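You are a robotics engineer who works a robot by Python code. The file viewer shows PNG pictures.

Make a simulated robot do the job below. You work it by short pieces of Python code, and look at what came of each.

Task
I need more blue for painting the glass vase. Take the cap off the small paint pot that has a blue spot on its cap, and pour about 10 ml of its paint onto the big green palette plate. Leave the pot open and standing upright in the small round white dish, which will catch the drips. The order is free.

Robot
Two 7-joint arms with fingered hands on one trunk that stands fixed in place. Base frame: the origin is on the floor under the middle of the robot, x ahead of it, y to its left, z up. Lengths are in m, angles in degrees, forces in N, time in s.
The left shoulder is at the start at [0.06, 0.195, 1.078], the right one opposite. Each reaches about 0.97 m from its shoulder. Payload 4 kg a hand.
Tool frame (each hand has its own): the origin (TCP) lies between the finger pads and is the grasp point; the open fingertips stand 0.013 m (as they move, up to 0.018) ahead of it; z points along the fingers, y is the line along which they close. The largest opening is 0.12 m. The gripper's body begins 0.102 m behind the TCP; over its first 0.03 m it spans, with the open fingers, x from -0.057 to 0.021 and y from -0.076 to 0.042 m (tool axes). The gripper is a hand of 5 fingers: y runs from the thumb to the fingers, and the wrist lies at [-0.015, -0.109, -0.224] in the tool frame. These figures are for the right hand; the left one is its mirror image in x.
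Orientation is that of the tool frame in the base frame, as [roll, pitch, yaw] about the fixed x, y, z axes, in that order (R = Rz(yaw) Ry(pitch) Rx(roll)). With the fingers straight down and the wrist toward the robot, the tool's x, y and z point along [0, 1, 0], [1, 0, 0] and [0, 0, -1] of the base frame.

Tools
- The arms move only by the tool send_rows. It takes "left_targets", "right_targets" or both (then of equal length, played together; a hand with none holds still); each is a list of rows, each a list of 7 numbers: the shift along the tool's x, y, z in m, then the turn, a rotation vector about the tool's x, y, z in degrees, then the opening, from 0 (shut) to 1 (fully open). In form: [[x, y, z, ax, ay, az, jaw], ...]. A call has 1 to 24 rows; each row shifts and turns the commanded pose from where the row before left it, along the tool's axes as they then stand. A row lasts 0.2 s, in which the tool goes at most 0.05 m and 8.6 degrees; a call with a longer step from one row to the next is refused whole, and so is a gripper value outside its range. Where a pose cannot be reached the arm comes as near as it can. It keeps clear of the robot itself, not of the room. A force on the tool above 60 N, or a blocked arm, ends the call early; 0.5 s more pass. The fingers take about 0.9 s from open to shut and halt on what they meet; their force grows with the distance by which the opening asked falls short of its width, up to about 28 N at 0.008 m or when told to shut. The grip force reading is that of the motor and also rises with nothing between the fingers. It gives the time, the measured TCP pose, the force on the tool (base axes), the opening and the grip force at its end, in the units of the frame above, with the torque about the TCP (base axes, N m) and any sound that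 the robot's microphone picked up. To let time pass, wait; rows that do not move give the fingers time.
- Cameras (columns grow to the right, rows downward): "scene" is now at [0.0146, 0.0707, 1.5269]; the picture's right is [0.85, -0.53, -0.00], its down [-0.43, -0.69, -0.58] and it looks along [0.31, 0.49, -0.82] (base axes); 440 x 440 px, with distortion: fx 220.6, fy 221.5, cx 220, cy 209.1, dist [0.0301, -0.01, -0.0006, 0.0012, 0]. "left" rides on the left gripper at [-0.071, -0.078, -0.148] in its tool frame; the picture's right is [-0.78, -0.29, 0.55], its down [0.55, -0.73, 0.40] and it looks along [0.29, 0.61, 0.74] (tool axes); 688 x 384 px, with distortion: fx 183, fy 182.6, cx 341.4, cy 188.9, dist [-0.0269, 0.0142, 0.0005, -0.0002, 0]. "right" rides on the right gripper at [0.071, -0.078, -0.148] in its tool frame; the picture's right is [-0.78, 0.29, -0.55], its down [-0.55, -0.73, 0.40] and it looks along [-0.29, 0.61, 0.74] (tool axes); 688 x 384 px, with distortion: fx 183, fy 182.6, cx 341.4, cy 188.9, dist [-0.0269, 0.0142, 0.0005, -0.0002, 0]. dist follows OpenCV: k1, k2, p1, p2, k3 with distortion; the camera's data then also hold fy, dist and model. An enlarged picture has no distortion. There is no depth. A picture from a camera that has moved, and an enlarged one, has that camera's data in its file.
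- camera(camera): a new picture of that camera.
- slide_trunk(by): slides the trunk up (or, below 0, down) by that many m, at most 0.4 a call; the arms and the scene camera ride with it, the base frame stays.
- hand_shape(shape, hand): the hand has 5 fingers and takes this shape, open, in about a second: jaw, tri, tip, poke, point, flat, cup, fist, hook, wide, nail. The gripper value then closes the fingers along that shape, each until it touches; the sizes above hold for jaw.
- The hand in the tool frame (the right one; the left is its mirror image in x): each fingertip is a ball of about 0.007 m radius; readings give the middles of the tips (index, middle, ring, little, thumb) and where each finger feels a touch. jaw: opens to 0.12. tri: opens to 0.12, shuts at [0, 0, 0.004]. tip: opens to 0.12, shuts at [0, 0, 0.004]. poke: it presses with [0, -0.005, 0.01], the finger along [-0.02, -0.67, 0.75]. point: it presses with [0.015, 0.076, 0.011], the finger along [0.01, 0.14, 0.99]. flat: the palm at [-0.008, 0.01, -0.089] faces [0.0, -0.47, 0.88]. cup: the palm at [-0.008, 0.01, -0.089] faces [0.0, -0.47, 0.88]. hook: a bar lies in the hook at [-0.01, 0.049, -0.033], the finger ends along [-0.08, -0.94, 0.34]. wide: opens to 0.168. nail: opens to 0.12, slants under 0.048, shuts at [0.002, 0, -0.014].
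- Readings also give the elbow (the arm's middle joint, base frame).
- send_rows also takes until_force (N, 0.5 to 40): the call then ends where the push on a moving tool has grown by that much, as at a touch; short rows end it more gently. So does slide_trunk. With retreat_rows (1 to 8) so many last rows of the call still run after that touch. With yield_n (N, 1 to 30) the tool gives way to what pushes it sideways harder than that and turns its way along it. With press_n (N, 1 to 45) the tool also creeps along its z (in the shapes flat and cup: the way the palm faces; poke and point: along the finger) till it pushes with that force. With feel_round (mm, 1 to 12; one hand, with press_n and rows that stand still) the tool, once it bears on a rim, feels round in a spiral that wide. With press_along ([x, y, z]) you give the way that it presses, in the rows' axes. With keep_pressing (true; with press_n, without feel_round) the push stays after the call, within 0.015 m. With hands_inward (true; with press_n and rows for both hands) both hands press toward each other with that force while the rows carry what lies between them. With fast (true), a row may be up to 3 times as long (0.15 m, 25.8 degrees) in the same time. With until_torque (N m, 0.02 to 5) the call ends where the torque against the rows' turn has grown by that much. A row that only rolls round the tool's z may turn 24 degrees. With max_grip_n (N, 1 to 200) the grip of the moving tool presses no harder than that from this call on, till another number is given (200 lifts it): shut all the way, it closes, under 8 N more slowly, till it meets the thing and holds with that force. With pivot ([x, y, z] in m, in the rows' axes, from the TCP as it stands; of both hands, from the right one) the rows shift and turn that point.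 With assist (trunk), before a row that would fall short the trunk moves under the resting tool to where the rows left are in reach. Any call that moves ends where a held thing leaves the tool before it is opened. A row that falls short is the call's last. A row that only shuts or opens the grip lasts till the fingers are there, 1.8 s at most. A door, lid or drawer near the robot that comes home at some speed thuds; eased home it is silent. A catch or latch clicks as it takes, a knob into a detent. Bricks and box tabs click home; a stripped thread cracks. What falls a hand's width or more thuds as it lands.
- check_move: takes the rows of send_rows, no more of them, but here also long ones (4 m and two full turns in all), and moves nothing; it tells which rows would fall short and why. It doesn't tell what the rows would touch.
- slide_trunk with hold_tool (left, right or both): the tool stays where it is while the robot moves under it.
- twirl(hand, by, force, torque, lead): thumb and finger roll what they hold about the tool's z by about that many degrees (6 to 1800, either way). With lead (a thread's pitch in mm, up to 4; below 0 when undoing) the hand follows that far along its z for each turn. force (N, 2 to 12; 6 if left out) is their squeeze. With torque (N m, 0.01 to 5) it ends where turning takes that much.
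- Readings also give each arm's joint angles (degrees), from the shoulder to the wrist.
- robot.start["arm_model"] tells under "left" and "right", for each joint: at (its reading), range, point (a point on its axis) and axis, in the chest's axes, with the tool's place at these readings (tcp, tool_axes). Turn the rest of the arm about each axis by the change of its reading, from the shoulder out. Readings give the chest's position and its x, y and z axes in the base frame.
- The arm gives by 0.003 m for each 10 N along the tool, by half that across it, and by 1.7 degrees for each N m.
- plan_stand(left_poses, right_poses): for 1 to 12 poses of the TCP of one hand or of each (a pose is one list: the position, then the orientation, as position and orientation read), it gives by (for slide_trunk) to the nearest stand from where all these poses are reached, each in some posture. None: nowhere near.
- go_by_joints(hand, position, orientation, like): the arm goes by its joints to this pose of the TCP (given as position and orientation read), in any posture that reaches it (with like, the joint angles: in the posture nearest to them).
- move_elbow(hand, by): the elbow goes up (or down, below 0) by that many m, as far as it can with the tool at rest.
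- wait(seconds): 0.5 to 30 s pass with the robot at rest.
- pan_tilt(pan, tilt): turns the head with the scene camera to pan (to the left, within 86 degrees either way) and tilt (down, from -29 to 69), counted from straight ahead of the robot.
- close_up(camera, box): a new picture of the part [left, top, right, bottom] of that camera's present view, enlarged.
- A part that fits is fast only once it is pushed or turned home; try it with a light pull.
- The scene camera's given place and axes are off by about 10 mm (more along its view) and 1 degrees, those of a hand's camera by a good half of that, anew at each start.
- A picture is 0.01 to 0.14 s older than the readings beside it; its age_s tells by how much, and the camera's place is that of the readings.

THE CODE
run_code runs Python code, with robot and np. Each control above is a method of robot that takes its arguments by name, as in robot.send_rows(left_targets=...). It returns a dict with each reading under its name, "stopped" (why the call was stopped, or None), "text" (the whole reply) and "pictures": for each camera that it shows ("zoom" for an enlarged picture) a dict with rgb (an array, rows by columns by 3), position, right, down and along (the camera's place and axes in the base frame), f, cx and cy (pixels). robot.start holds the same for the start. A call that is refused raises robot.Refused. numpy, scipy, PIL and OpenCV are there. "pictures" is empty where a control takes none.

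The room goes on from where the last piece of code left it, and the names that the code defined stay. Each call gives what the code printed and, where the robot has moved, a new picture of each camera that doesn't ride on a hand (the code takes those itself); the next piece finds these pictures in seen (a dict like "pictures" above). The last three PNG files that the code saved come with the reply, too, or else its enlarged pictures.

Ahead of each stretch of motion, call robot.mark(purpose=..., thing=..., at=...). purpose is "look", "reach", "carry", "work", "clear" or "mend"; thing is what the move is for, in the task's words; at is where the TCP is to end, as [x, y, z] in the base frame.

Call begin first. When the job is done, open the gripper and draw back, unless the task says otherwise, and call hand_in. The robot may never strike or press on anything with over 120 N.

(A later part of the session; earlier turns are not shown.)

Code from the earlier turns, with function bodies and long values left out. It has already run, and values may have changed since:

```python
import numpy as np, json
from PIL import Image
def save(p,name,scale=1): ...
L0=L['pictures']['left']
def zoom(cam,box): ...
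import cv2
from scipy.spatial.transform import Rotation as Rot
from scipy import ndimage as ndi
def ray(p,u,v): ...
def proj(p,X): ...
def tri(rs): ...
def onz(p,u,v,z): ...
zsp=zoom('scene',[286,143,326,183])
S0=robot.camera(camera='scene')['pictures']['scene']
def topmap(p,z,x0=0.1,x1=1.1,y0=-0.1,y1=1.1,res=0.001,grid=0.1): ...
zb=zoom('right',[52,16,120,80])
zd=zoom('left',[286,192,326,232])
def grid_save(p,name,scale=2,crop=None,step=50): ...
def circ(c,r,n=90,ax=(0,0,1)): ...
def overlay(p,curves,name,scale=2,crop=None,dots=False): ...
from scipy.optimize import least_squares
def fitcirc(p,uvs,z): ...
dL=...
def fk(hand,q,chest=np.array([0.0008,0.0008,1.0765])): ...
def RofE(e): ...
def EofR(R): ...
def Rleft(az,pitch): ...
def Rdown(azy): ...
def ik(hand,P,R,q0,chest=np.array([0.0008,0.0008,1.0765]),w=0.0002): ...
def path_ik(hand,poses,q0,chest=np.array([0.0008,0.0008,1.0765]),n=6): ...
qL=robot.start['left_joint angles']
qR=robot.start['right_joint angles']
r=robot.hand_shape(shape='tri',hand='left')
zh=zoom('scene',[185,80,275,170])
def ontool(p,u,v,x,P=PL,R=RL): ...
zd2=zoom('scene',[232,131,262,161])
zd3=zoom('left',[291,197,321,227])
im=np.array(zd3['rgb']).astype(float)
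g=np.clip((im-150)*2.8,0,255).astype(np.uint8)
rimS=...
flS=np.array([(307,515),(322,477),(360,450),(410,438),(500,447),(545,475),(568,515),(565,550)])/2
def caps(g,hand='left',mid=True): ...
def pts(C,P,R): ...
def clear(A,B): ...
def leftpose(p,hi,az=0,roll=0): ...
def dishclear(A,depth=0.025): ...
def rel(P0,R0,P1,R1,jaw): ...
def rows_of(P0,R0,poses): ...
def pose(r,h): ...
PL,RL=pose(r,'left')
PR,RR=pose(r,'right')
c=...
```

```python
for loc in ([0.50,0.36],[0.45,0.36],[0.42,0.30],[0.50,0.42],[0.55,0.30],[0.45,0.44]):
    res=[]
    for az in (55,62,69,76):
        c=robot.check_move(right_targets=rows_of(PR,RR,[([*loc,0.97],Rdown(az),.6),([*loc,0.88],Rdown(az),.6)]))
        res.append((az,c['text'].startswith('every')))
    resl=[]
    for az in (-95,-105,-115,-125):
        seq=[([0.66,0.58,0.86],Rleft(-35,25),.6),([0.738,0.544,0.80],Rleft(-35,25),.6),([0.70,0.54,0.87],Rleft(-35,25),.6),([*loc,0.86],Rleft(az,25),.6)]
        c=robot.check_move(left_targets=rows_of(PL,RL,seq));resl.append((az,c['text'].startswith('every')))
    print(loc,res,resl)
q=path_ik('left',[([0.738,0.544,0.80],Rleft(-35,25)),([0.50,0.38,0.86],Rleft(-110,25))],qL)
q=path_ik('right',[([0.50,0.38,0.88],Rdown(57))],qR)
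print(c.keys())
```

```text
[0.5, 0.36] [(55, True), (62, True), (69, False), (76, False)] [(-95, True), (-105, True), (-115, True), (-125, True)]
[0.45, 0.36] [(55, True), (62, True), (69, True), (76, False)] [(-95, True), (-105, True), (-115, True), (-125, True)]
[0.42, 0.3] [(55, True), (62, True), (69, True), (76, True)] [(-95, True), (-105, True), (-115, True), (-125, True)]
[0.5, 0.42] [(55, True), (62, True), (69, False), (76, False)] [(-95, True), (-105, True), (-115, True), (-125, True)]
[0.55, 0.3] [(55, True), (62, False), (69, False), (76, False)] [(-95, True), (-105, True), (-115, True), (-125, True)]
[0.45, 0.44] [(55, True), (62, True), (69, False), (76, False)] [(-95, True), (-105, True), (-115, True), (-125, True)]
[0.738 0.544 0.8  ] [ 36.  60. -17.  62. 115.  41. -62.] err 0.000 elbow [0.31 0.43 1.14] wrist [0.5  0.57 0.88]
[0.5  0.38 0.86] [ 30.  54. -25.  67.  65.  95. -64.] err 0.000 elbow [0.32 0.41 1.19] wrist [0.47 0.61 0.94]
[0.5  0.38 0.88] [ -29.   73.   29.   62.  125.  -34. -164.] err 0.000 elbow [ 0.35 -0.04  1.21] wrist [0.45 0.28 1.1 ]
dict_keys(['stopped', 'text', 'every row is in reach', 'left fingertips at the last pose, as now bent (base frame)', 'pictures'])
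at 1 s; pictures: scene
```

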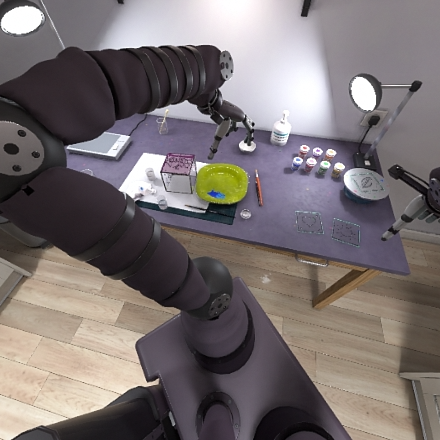

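```python
print('tab',onz(zb,868/2,298/2,0.823)-onz(zb,642/2,241/2,0.823), onz(zsp,367/2,388/2,0.823)-onz(zsp,268/2,371/2,0.823))
FEAT={'blue':([0.738,0.5445,0.822],'blue',0.010),'red':([0.823,0.588,0.822],'red',0.01),'pink':([0.786,0.506,0.822],'pink',0.01),'purple':([0.862,0.541,0.822],'purple',0.01),
 'green':([0.826,0.455,0.822],'green',0.01),'sy':([0.697,0.4195,0.767],'yellow',0.003),'sp':([0.7657,0.3517,0.766],'pink',0.003),'sg':([0.766,0.68,0.767],'green',0.004),'sb':([0.662,0.7416,0.768],'blue',0.003),
 'so':([0.515,0.307,0.767],'yellow',0.003),'sp2':([0.627,0.226,0.767],'pink',0.003),'sg2':([0.6255,0.7257,0.767],'green',0.003)}
def score(im,col):
    im=im.astype(float);R_,G,B=im[...,0],im[...,1],im[...,2]
    return {'blue':B-np.maximum(R_,G*0.9),'red':R_-np.maximum(G,B),'pink':R_-G,'purple':(B+R_)/2-G,'green':G-np.maximum(R_,B),'yellow':(R_+G)/2-B}[col]
def find(cam,full,name,half=None):
    X,col,rad=FEAT[name];X=np.array(X)
    dep=(X-full['position'])@full['along']
    if dep<0.03: return None
    u,v=proj(full,X)[0];H,W=full['rgb'].shape[:2]
    if not(6<u<W-6 and 6<v<H-6): return None
    h=half or max(18,full['f']*0.03/dep)
    z=zoom(cam,[int(max(0,u-h)),int(max(0,v-h)),int(min(W,u+h)),int(min(H,v+h))])
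    s=ndi.gaussian_filter(score(z['rgb'],col),1.0);u0,v0=proj(z,X)[0]
    yy,xx=np.mgrid[:s.shape[0],:s.shape[1]];d=np.hypot(xx-u0,yy-v0);pr=z['f']/dep
    win=d<pr*0.012
    if rad<0.008:
        bg=np.median(s[d<pr*0.02]);pk=s[win].max()
        if pk-bg<12: return None
        seed=np.unravel_index(np.where(win,s,-999).argmax(),s.shape);th=(pk+bg)/2
    else:
        pk=np.percentile(s[d<pr*0.008],70);th=pk/2
        if pk<15: return None
        seed=np.unravel_index(np.where(s>pk*0.8,-d,-9e9).argmax(),s.shape)
    lab,_=ndi.label(s>th);m=lab==lab[seed]
    cv_,cu=ndi.center_of_mass(m)
    crop=cv2.getRectSubPix(np.array(z['rgb']).astype(np.uint8),(int(pr*0.05),)*2,(cu,cv_));crop=cv2.resize(crop,(110,110));cv2.circle(crop,(55,55),1,(0,0,0),-1);cv2.putText(crop,cam[0]+name,(2,12),0,0.45,(255,255,0),1)
    return dict(cam=cam,name=name,xy=np.array([(cu-z['cx'])/z['f'],(cv_-z['cy'])/z['f']]),pos=np.array(z['position']),Rc=np.c_[z['right'],z['down'],z['along']],crop=crop)
def collect(cams,names=None):
    out=[]
    for cam in cams:
        full=robot.camera(camera=cam)['pictures'][cam]
        for n in (names or FEAT):
            o=find(cam,full,n)
            if o: out.append(o)
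    cr=[o['crop'] for o in out]
    while len(cr)%12: cr.append(np.zeros((110,110,3),np.uint8))
    Image.fromarray(np.vstack([np.hstack(cr[i:i+12]) for i in range(0,len(cr),12)])).save('obs.png')
    return out
obs0=collect(['scene','left','right'])
print([(i,o['cam'][0]+o['name']) for i,o in enumerate(obs0)])
zlf=zoom('left',[300,140,400,330]); zrf=zoom('right',[280,150,400,345]); zsr=zoom('scene',[370,190,440,260])
save(zlf,'z1.png',2);save(zrf,'z2.png',2)
Image.open('obs.png').save('z3.png')
```

```text
tab [ 0.0147 -0.0156  0.    ] [ 0.0139 -0.0147  0.    ]
[(0, 'sblue'), (1, 'sred'), (2, 'spink'), (3, 'spurple'), (4, 'sgreen'), (5, 'ssy'), (6, 'ssp'), (7, 'ssg'), (8, 'ssb'), (9, 'sso'), (10, 'ssp2'), (11, 'ssg2'), (12, 'lblue'), (13, 'lred'), (14, 'lpink'), (15, 'lpurple'), (16, 'lgreen'), (17, 'lsy'), (18, 'lsp'), (19, 'lsb'), (20, 'lso'), (21, 'lsp2'), (22, 'lsg2'), (23, 'rblue'), (24, 'rred'), (25, 'rpink'), (26, 'rpurple'), (27, 'rgreen'), (28, 'rsy'), (29, 'rsp'), (30, 'rso'), (31, 'rsp2')]
at 1 s; pictures: z1.png, z2.png, z3.png
```

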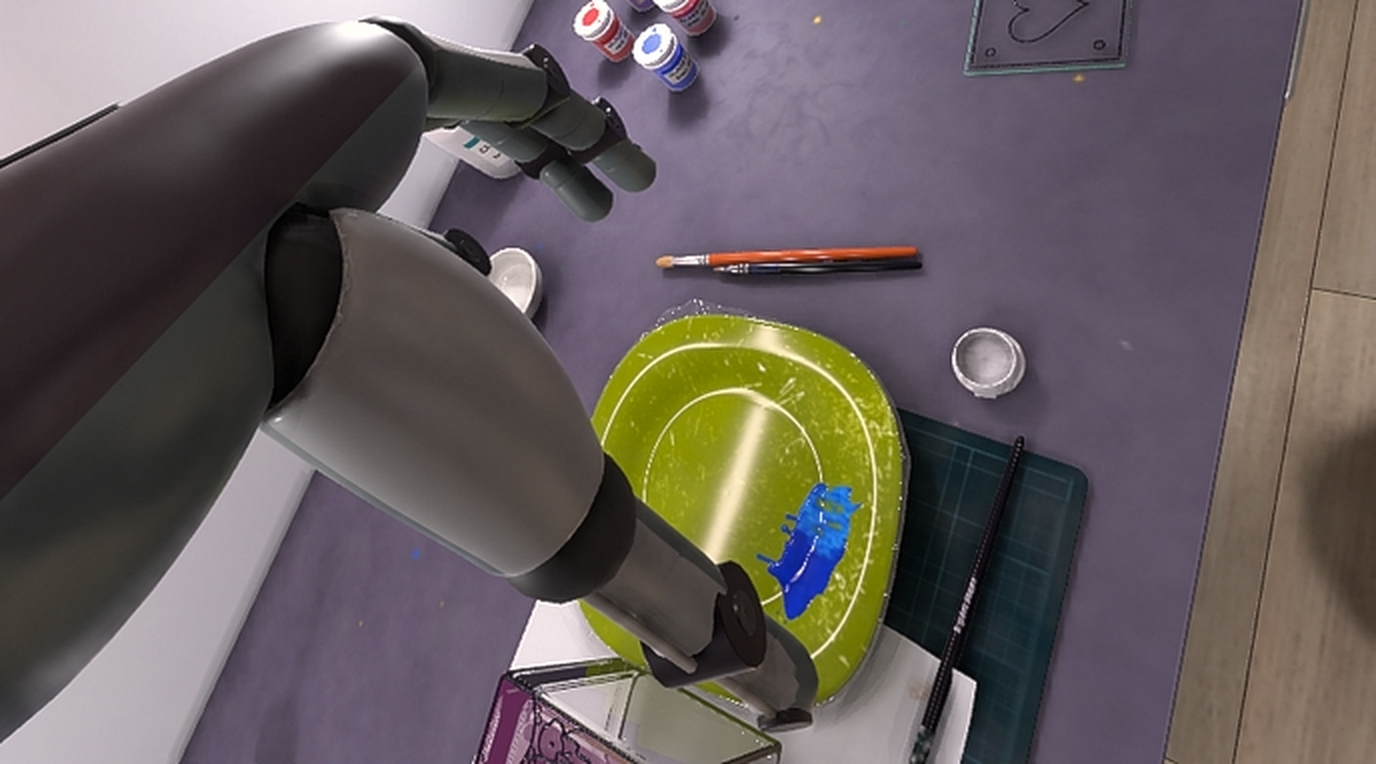

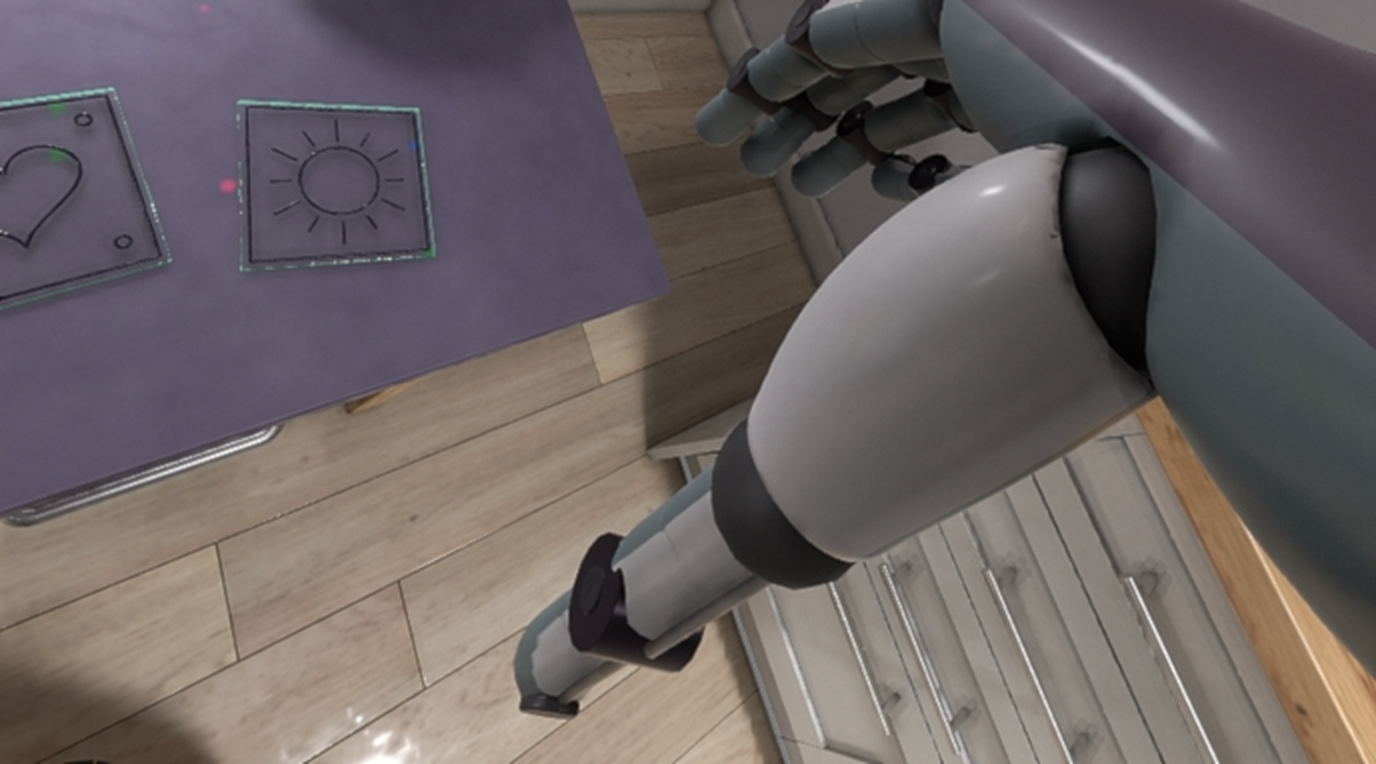

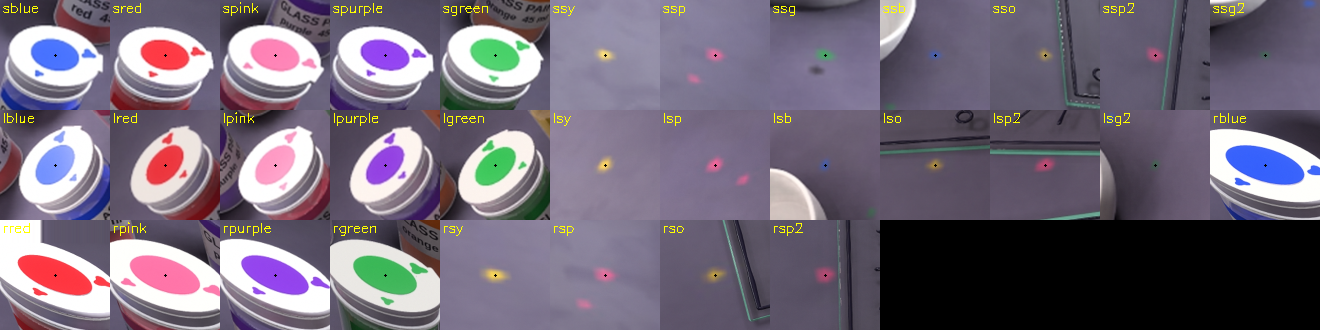

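```python
def mkobs(p,cam,u,v,X,sig):
    return dict(cam=cam,name=None,X=np.array(X),sig=sig,xy=np.array([(u-p['cx'])/p['f'],(v-p['cy'])/p['f']]),pos=np.array(p['position']),Rc=np.c_[p['right'],p['down'],p['along']])
tipobs=[mkobs(zlf,'left',632/2,167/2,PL+RL@np.array(r['left_fingertips'][0]),0.0012),mkobs(zlf,'left',588/2,196/2,PL+RL@np.array(r['left_fingertips'][1]),0.0012),
 mkobs(zrf,'right',720/2,120/2,PR+RR@np.array(r['right_fingertips'][0]),0.0012),mkobs(zrf,'right',765/2,152/2,PR+RR@np.array(r['right_fingertips'][1]),0.0012),mkobs(zrf,'right',815/2,172/2,PR+RR@np.array(r['right_fingertips'][2]),0.0012),
 mkobs(zh,'scene',628/2,620/2,PL+RL@np.array(r['left_fingertips'][0]),0.002),mkobs(zh,'scene',250/2,750/2,PL+RL@np.array(r['left_fingertips'][4]),0.002)]
CAMS=['scene','left','right'];CAL={c:np.zeros(6) for c in CAMS}
def bundle(obs,verbose=True):
    names=[n for n in FEAT if sum(o['name']==n for o in obs)>=2]
    def unpack(x):
        cal={c:x[6*i:6*i+6] for i,c in enumerate(CAMS)};zt,zc=x[18:20]
        F={n:np.array([x[20+2*i],x[21+2*i],zt if FEAT[n][2]<0.008 else zc]) for i,n in enumerate(names)}
        return cal,F
    def f(x):
        cal,F=unpack(x);res=[]
        for c in CAMS:
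            s=1 if c=='scene' else 0.55
            res+=list(cal[c][:3]/(np.array([0.006,0.006,0.01])*s))+list(cal[c][3:]/(np.radians(0.6)*s))
        for o in obs:
            if o['name'] and o['name'] not in F: continue
            X=F[o['name']] if o['name'] else o['X']
            k=cal[o['cam']];Rc=o['Rc']@Rot.from_rotvec(k[3:]).as_matrix();p=o['pos']+o['Rc']@k[:3]
            c=Rc.T@(X-p);d=np.r_[o['xy'],1];d/=np.linalg.norm(d)
            res+=list(np.cross(c,d)/o.get('sig',0.0006))
        return np.array(res)
    x0=np.r_[np.zeros(18),0.766,0.822,np.ravel([FEAT[n][0][:2] for n in names])]
    s=least_squares(f,x0,x_scale=0.01);cal,F=unpack(s.x)
    sd=np.sqrt(np.diag(np.linalg.inv(s.jac.T@s.jac)))
    if verbose:
        for c in CAMS: print(c,(cal[c][:3]*1000).round(1),np.degrees(cal[c][3:]).round(2))
        print('table,cap z',s.x[18:20],'sd',sd[18:22],'rms',np.sqrt((s.fun[18:]**2).mean()),'max',np.abs(s.fun[18:]).max())
        print({n:F[n].round(4).tolist() for n in names[:3]})
    CAL.update(cal);return F
def fix(p,cam):
    k=CAL[cam];Rc=np.c_[p['right'],p['down'],p['along']];R2=Rc@Rot.from_rotvec(k[3:]).as_matrix()
    q=dict(p);q['position']=np.array(p['position'])+Rc@k[:3];q['right'],q['down'],q['along']=R2.T;return q
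F=bundle(obs0+tipobs)
print('dish',fitcirc(fix(zd2,'scene'),rimS,F['sy'][2]+0.03),fitcirc(fix(zd,'left'),dL,F['sy'][2]+0.03))
b=F['blue'];zt=F['sy'][2]
def potcurves(b,zt): return [circ([b[0],b[1],b[2]],0.020),circ([b[0],b[1],zt],0.0175),circ([b[0],b[1],zt+0.044],0.019),circ([b[0],b[1],zt+0.036],0.0175)]
overlay(fix(zb,'right'),potcurves(b,zt),'z1.png');overlay(fix(zsp,'scene'),potcurves(b,zt),'z2.png',4,[100,500,900,1300])
```

```text
scene [2.1 0.3 4.8] [0.37 0.25 0.07]
left [ 0.1 -2.6 -2.3] [-0.02 -0.04 -0.4 ]
right [-0.4 -2.2  6. ] [-0.18  0.17 -0.  ]
table,cap z [0.7638 0.8184] sd [0.0057 0.0053 0.0054 0.0025] rms 0.18443838030455967 max 0.6696649042074334
{'blue': [0.747, 0.5455, 0.8184], 'red': [0.8341, 0.5904, 0.8184], 'pink': [0.7943, 0.506, 0.8184]}
dish (array([0.6296, 0.7793, 0.0416]), np.float64(0.0005998327296002845)) (array([0.6294, 0.7792, 0.0416]), np.float64(0.00048817844471606836))
at 1 s; pictures: z1.png, z2.png
```

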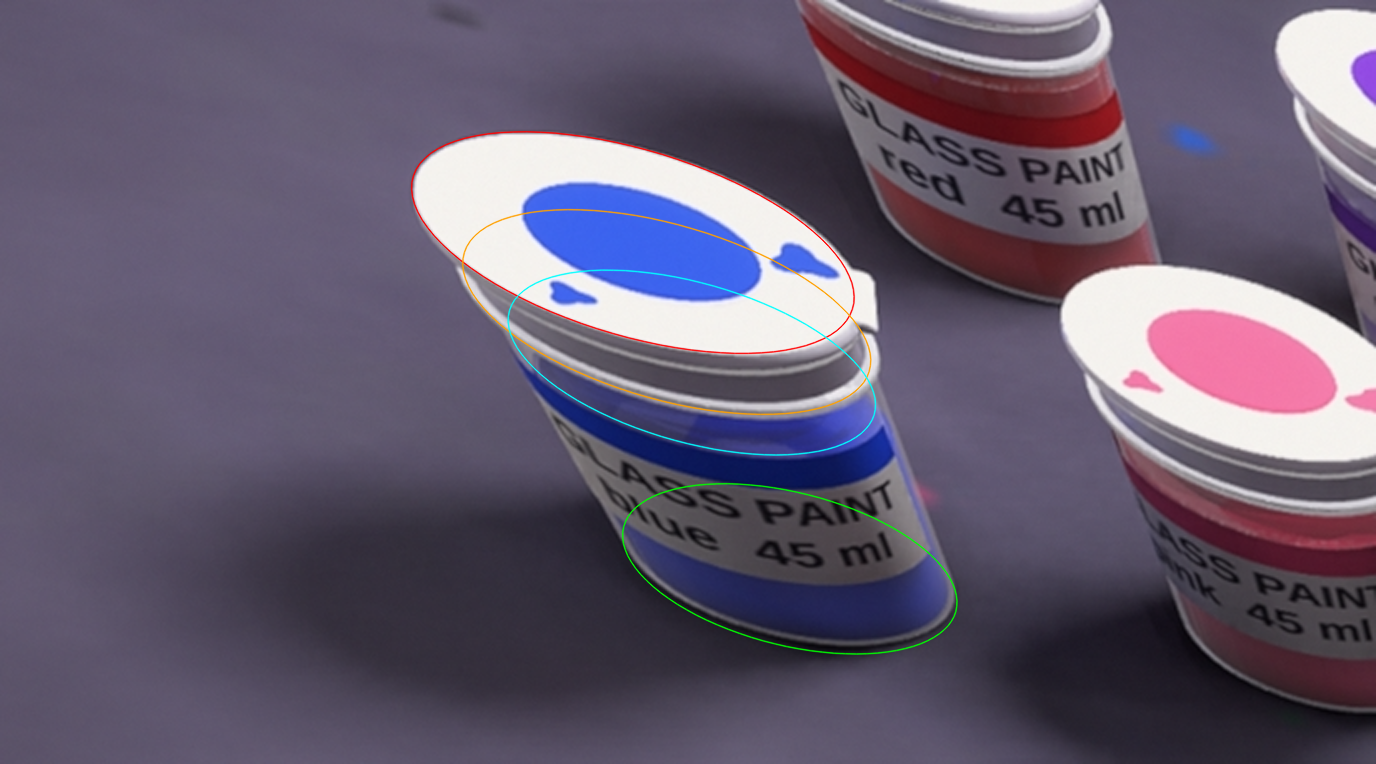

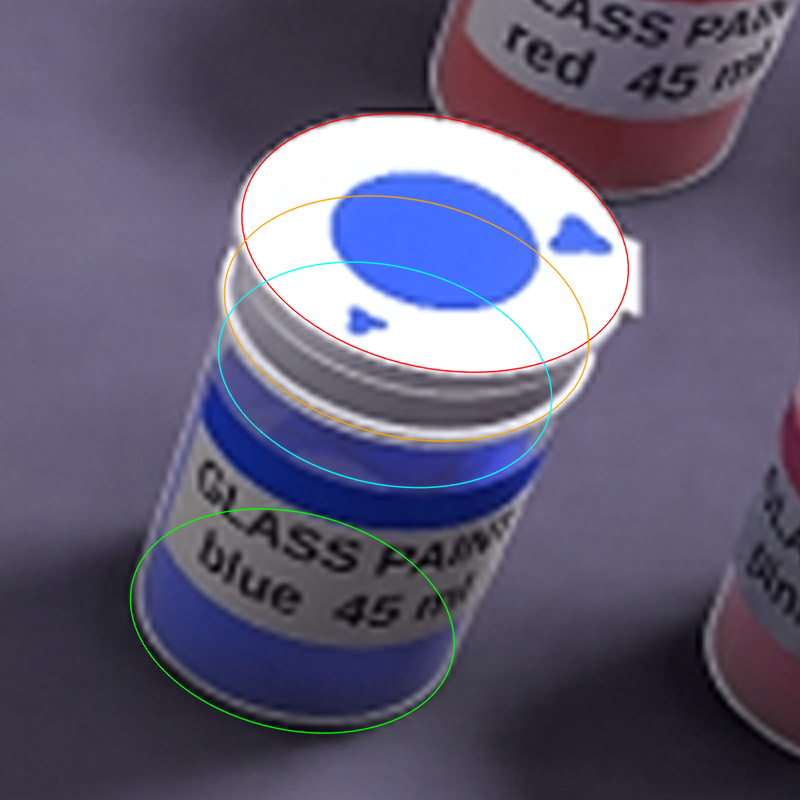

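```python
print('lamp',tri([ray(S0,366,92),ray(L0,573/2,110/2)]))
from scipy.interpolate import CubicSpline, PchipInterpolator
from scipy.spatial.transform import Slerp
def plan(P0,R0,j0,wps,vstep=0.04,astep=7.0,n=None,ease=True):
    Ps=np.array([P0]+[w[0] for w in wps],float);Rs=[R0]+[w[1] for w in wps];js=np.array([j0]+[w[2] for w in wps],float)
    seg=[max(np.linalg.norm(Ps[i+1]-Ps[i])/vstep,np.degrees(Rot.from_matrix(Rs[i].T@Rs[i+1]).magnitude())/astep,0.05) for i in range(len(wps))]
    s=np.r_[0,np.cumsum(seg)];sp=PchipInterpolator(s,Ps);sl=Slerp(s,Rot.from_matrix(np.array(Rs)))
    n=n or int(np.ceil(s[-1]+(2 if ease else 0)))
    w=np.ones(n)
    if ease and n>=5: w[[0,-1]]=0.35;w[[1,-2]]=0.72
    elif ease and n>=3: w[[0,-1]]=0.6
    t=np.clip(np.cumsum(w)/w.sum()*s[-1],0,s[-1])
    return [(sp(x),sl(x).as_matrix(),float(np.clip(np.interp(x,s,js),0,1))) for x in t]
def brief(r,hs=('left','right')):
    print('t',r['time'],'stopped',r['stopped'])
    for h in hs:
        print(h,r[h+'_position'],r[h+'_orientation'],'F',r[h+'_contact_force'],'T',r[h+'_wrist_torque'],'gap',r[h+'_finger_gap'],'grip',r[h+'_gripper_force'],'q',r[h+'_joint angles'])
    known={'time','stopped','text','pictures','trunk travel left (down, up)','chest axes','head pan, tilt'}|{h+'_'+k for h in('left','right') for k in('position','orientation','contact_force','wrist_torque','finger_gap','gripper_force','shape','joint angles','elbow')}
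    print({k:v for k,v in r.items() if k not in known and not(k.endswith('fingertips') and k.split('_')[0] not in hs)})
JAW={'left':1.0,'right':1.0};LAST=r
def mkrows(h,wps,**k):
    P,R=pose(LAST,h);return rows_of(P,R,plan(P,R,JAW[h],wps,**k))
def send(left=None,right=None,**kw):
    global LAST
    a={}
    if left is not None: a['left_targets']=left
    if right is not None: a['right_targets']=right
    LAST=robot.send_rows(**a,**kw)
    if left is not None: JAW['left']=left[-1][6]
    if right is not None: JAW['right']=right[-1][6]
    brief(LAST,[h for h,x in(('left',left),('right',right)) if x is not None]);return LAST
AZ=-34;Rg=Rleft(AZ,25);fw=np.array([np.cos(np.radians(AZ)),np.sin(np.radians(AZ)),0])
pre=np.array([0.745,0.5455,0.835])-0.065*fw
rows=mkrows('left',[(np.array([0.56,0.585,0.93]),Rleft(-25,42),0.75),(pre,Rg,0.55)])
print(len(rows),robot.check_move(left_targets=rows)['text'])
robot.mark(purpose='reach',thing='small paint pot with the blue spot',at=pre.tolist())
r=send(left=rows)
save(robot.camera(camera='left')['pictures']['left'],'z1.png',2)
```

```text
lamp (array([0.9295, 0.4989, 1.0903]), [np.float64(0.0009558762139822366), np.float64(0.0009558762139823861)])
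18 every row is in reach
left fingertips at the last pose, as now bent (base frame): [[0.736, 0.632, 0.844], [0.729, 0.636, 0.827], [0.632, 0.608, 0.841], [0.62, 0.615, 0.831], [0.654, 0.525, 0.837]]
t 6.2 stopped None
left [0.6889, 0.5832, 0.8389] [179.6, 65.1, 145.5] F [-0.2, -0.1, -0.2] T [0.03, 0.05, 0.01] gap 0.0647 grip 0.0 q [-99.3, -65.2, -114.5, 77.4, 13.9, 1.0, -20.0]
{'left_fingertips': [[-0.0091, 0.0395, 0.0054], [0.0089, 0.0403, 0.005], [0.0238, -0.0104, -0.0657], [0.0371, -0.0111, -0.0728], [-0.0005, -0.0398, 0.0039]], "left joints allow a turn about the tool's z of": [70.0, -20.0], 'chest position': [0.0026, 0.0018, 1.0762]}
at 6 s; pictures: scene, z1.png
```

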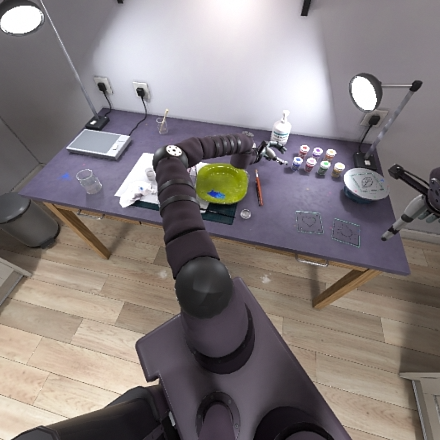

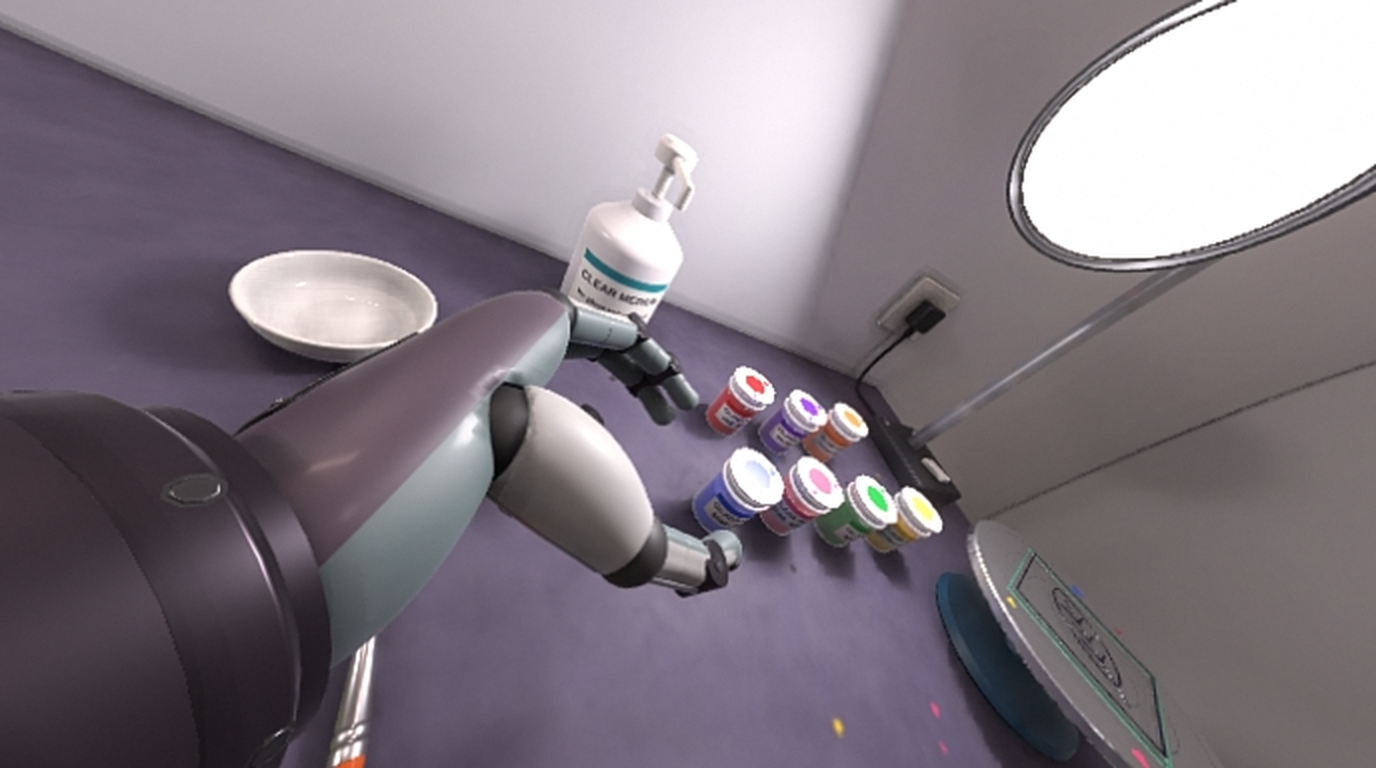

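```python
for n in F: FEAT[n]=(F[n].tolist(),)+tuple(FEAT[n][1:])
obs1=collect(['left'],['red','pink','purple','green','sy','sp','blue'])
print([(i,o['name']) for i,o in enumerate(obs1)])
zp1=zoom('left',[340,215,400,275]); zdl=zoom('left',[105,115,230,190]); zt1=zoom('left',[310,180,385,300])
print(zp1['position'],np.array(r['left_position'])+RofE(r['left_orientation'])@np.array([-0.071,-0.078,-0.148]))
save(zp1,'z1.png',2);save(zdl,'z2.png',2)
a=np.array(Image.open('obs.png'));b_=cv2.resize(np.array(zt1['rgb']).astype(np.uint8),None,fx=2,fy=2,interpolation=cv2.INTER_CUBIC)
Image.fromarray(np.vstack([b_[:,:1320],a])).save('z3.png')
```

```text
[(0, 'red'), (1, 'pink'), (2, 'purple'), (3, 'green'), (4, 'sy'), (5, 'sp'), (6, 'blue')]
[0.5593 0.5753 0.9653] [0.5585 0.5769 0.9654]
at 6 s; pictures: z1.png, z2.png, z3.png
```

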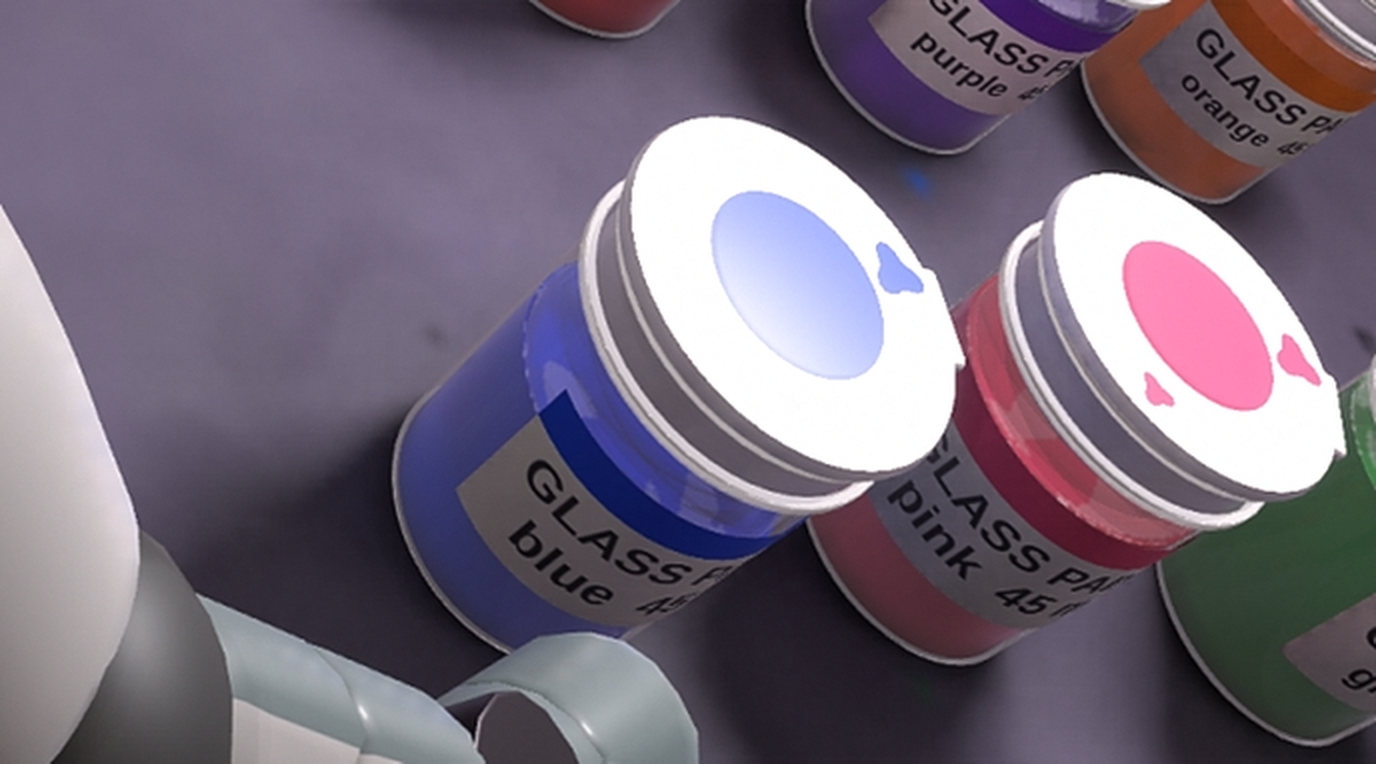

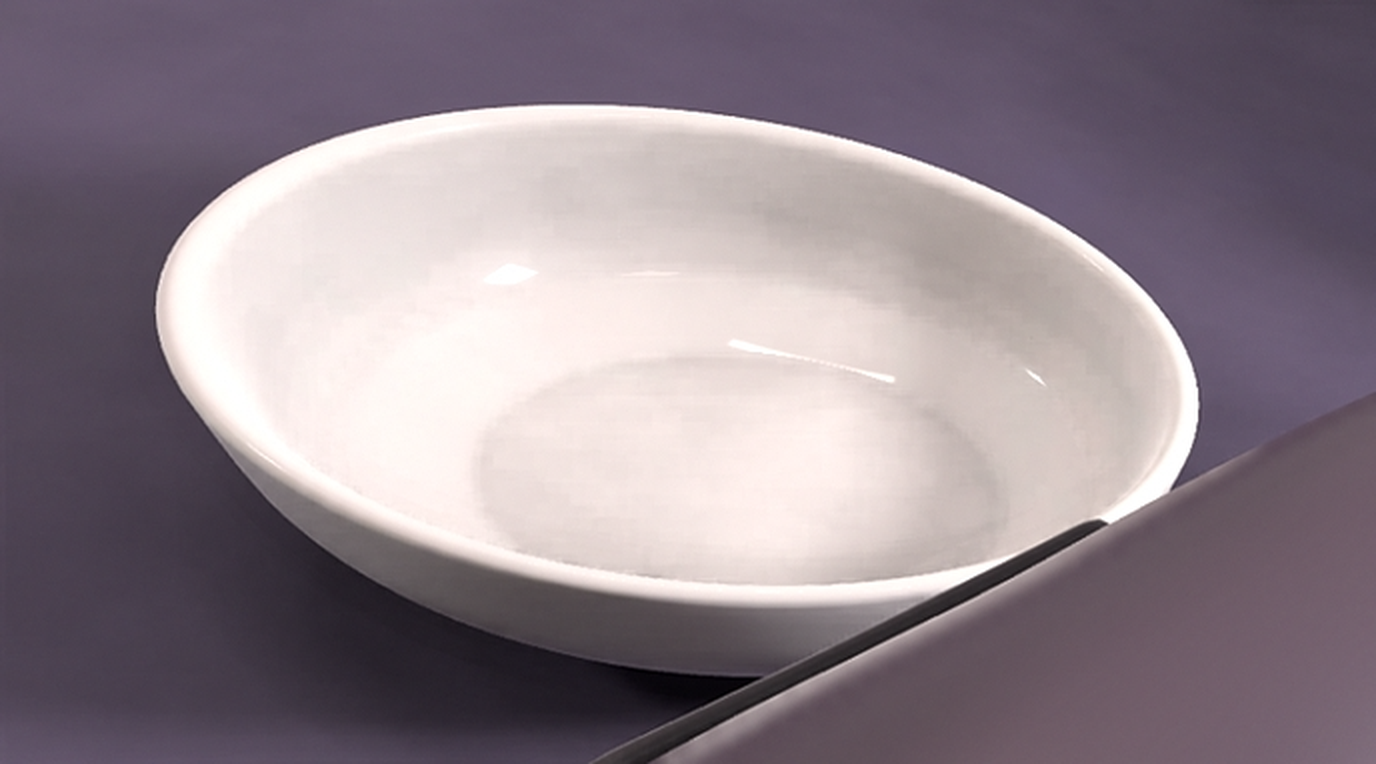

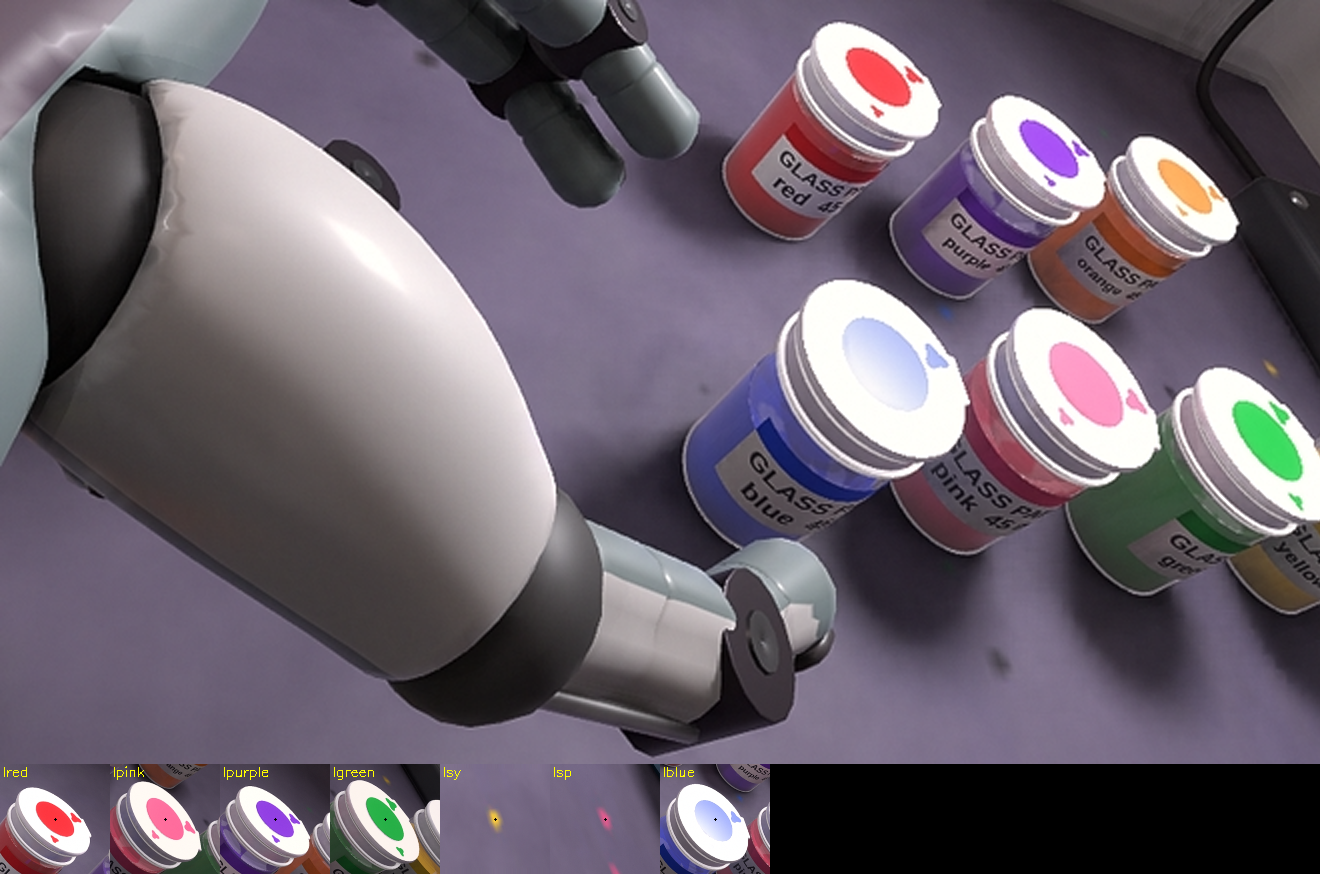

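```python
o=mkobs(zp1,'left',797.5/2,284.5/2,[0,0,0],0.0006);o['name']='blue'
obs1=obs1[:6]+[o]
F=bundle(obs0+tipobs+obs1);b=F['blue'];zt=F['sy'][2]
p=fix(zp1,'left')
def ringfit(p,uvs,c):
    def f(q): return [np.linalg.norm(onz(p,u,v,q[0])[:2]-c[:2])-q[1] for u,v in uvs]
    s=least_squares(f,[zt+0.03,0.018]);return (s.x-[zt,0]).round(4),np.abs(s.fun).max().round(4)
top=np.array([(632,200),(645,155),(680,123),(720,116),(790,135),(860,185),(955,400),(930,450),(880,472),(820,462),(750,420),(690,355),(648,280)])/2
print('top',fitcirc(p,top,b[2]),ringfit(p,top,b))
print('bottom',ringfit(p,np.array([(402,425),(392,470),(400,520),(430,580),(470,625),(505,652)])/2,b))
print('level',ringfit(p,np.array([(548,275),(530,305),(524,350),(533,395),(548,425)])/2,b))
print('bead',ringfit(p,np.array([(612,190),(590,225),(585,265),(600,330),(650,410),(720,475),(790,508),(835,508),(862,488)])/2,b))
print('lip',ringfit(p,np.array([(622,220),(635,275),(665,340),(715,405),(780,458),(830,478)])/2,b))
print('labeltop',ringfit(p,np.array([(567,390),(600,445),(650,495),(700,525),(760,540)])/2,b))
rimL=np.array([(157,310),(190,230),(280,160),(420,115),(570,103),(750,118),(900,155),(1050,220),(1150,305),(1198,400),(1175,480),(900,600),(750,607),(550,580),(380,530),(250,460),(180,385)])/2
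flL=np.array([(476,480),(500,415),(580,372),(700,358),(830,372),(930,410),(990,470),(1005,520),(500,545)])/2
for z in (0.026,0.028,0.03,0.032,0.034): print(z,fitcirc(fix(zdl,'left'),rimL,zt+z)[0],fitcirc(fix(zd2,'scene'),rimS,zt+z)[0],fitcirc(fix(zd,'left'),dL,zt+z)[0])
for z in (0.004,0.006,0.008,0.01,0.012): print('floor',z,fitcirc(fix(zdl,'left'),flL,zt+z)[0],fitcirc(fix(zd2,'scene'),flS,zt+z)[0])
overlay(p,[circ(b,0.020),circ([b[0],b[1],zt],0.0175),circ([b[0],b[1],zt+0.044],0.0195),circ([b[0],b[1],zt+0.034],0.0172)],'z1.png')
```

```text
scene [1.4 2.6 0.6] [0.48 0.29 0.13]
left [-0.8 -2.7 -1.5] [-0.03 -0.14 -0.29]
right [-0.5 -1.8  9.5] [-0.05  0.38  0.21]
table,cap z [0.7571 0.8124] sd [0.0023 0.0021 0.0027 0.0007] rms 0.2553290599044267 max 1.43391827044775
{'blue': [0.7551, 0.5486, 0.8124], 'red': [0.8437, 0.5943, 0.8124], 'pink': [0.803, 0.5087, 0.8124]}
top (array([0.7553, 0.5483, 0.0204]), np.float64(0.00020619944632925546)) (array([0.0555, 0.0203]), np.float64(0.0004))
bottom (array([0.0029, 0.0177]), np.float64(0.0002))
level (array([0.0312, 0.0177]), np.float64(0.0002))
bead (array([0.0463, 0.0198]), np.float64(0.0005))
lip (array([-0.0027,  0.0509]), np.float64(0.0068))
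labeltop (array([0.038 , 0.0194]), np.float64(0.0001))
0.026 [0.6389 0.7916 0.0436] [0.6405 0.7906 0.0425] [0.6403 0.79   0.0427]
0.028 [0.638  0.7893 0.0432] [0.6388 0.7887 0.0424] [0.6386 0.7884 0.0425]
0.03 [0.6372 0.7869 0.0427] [0.6371 0.7867 0.0423] [0.6369 0.7869 0.0424]
0.032 [0.6363 0.7846 0.0422] [0.6354 0.7848 0.0422] [0.6352 0.7853 0.0422]
0.034 [0.6354 0.7823 0.0417] [0.6338 0.7828 0.0421] [0.6335 0.7838 0.042 ]
floor 0.004 [0.6386 0.7906 0.024 ] [0.6416 0.7909 0.0237]
floor 0.006 [0.6378 0.7885 0.0238] [0.64   0.789  0.0236]
floor 0.008 [0.637  0.7864 0.0235] [0.6383 0.7871 0.0236]
floor 0.01 [0.6362 0.7844 0.0233] [0.6367 0.7852 0.0235]
floor 0.012 [0.6355 0.7823 0.0231] [0.6351 0.7833 0.0234]
at 6 s; pictures: z1.png
```

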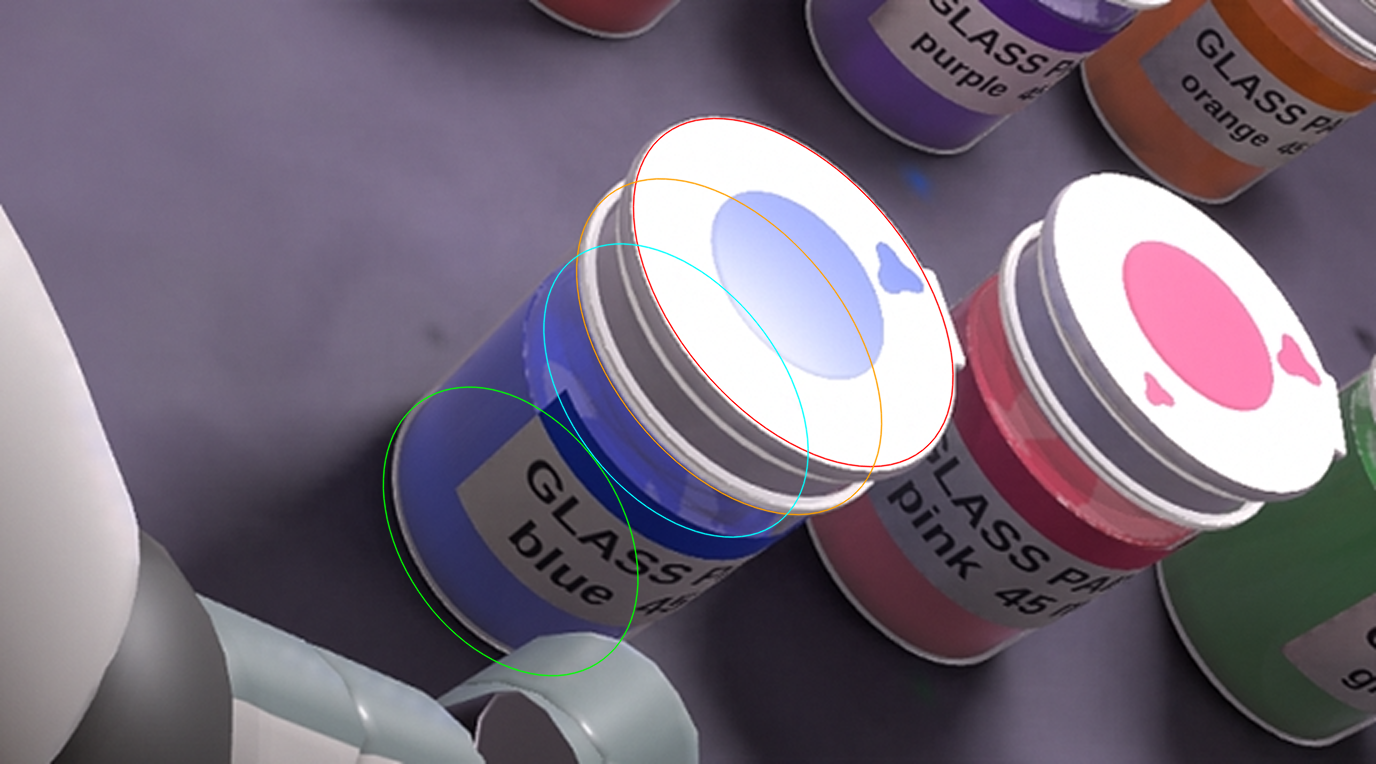

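```python
G=np.array([b[0],b[1],0.7935])-0.003*fw
CMD={'left':(pre,Rg)}
def mkrows(h,wps,cmd=True,**k):
    P,R=CMD[h] if (cmd and h in CMD) else pose(LAST,h)
    return rows_of(P,R,plan(P,R,JAW[h],wps,**k))
def advance(h,rows):
    P,R=CMD[h] if h in CMD else pose(LAST,h)
    for w in rows:
        P=P+R@np.array(w[:3]);R=R@Rot.from_rotvec(np.radians(w[3:6])).as_matrix()
    return P,R
_send=send
def send(left=None,right=None,**kw):
    new={h:advance(h,x) for h,x in(('left',left),('right',right)) if x is not None}
    r=_send(left,right,**kw)
    for h in new:
        if r['stopped'] is None:
            CMD[h]=new[h];P,R=pose(r,h);print(h,'cmd',new[h][0],'err mm',((P-new[h][0])*1000).round(1),'deg',np.degrees(Rot.from_matrix(R@new[h][1].T).as_rotvec()).round(1))
        else: CMD.pop(h,None)
    return r
def toolpose(h):
    p=robot.camera(camera=h)['pictures'][h]
    Rc=np.c_[p['right'],p['down'],p['along']];R=Rc@RC[h].T
    return np.array(p['position'])-R@TC[h],R
RC={'left':RL.T@np.c_[zlf['right'],zlf['down'],zlf['along']],'right':RR.T@np.c_[zrf['right'],zrf['down'],zrf['along']]}
TC={'left':RL.T@(zlf['position']-PL),'right':RR.T@(zrf['position']-PR)}
print(TC,toolpose('left')[0],pre)
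robot.mark(purpose='reach',thing='small paint pot with the blue spot',at=G.tolist())
rows=mkrows('left',[(G,Rg,0.47)],vstep=0.016)
r=send(left=rows)
print(toolpose('left')[0])
zp2=zoom('left',[320,185,410,300]);save(zp2,'z1.png',2)
zs3=zoom('scene',[272,140,322,190]);save(zs3,'z2.png',2)
zr3=zoom('right',[10,0,130,95]);save(zr3,'z3.png',2)
```

```text
{'left': array([-0.0703, -0.0783, -0.1494]), 'right': array([ 0.0701, -0.0782, -0.1478])} [0.6909 0.5814 0.8386] [0.6911 0.5818 0.835 ]
t 8.2 stopped None
left [0.752, 0.55, 0.7952] [179.6, 65.1, 145.5] F [-0.4, -0.2, 0.0] T [0.0, 0.01, 0.0] gap 0.0565 grip 0.1 q [-109.8, -72.8, -117.0, 66.9, 10.9, -0.5, -19.9]
{'left_fingertips': [[-0.0079, 0.0354, 0.0048], [0.0095, 0.0347, 0.0043], [0.0235, -0.0096, -0.0644], [0.0378, -0.0115, -0.074], [-0.0006, -0.0371, 0.0041]], "left joints allow a turn about the tool's z of": [10.0, -20.0], 'chest position': [0.0029, 0.0017, 1.0762]}
left cmd [0.7526 0.5503 0.7935] err mm [-0.6 -0.3  1.7] deg [ 0.1 -0.2 -0.1]
[0.7544 0.5491 0.795 ]
at 8 s; pictures: scene, z1.png, z2.png, z3.png
```

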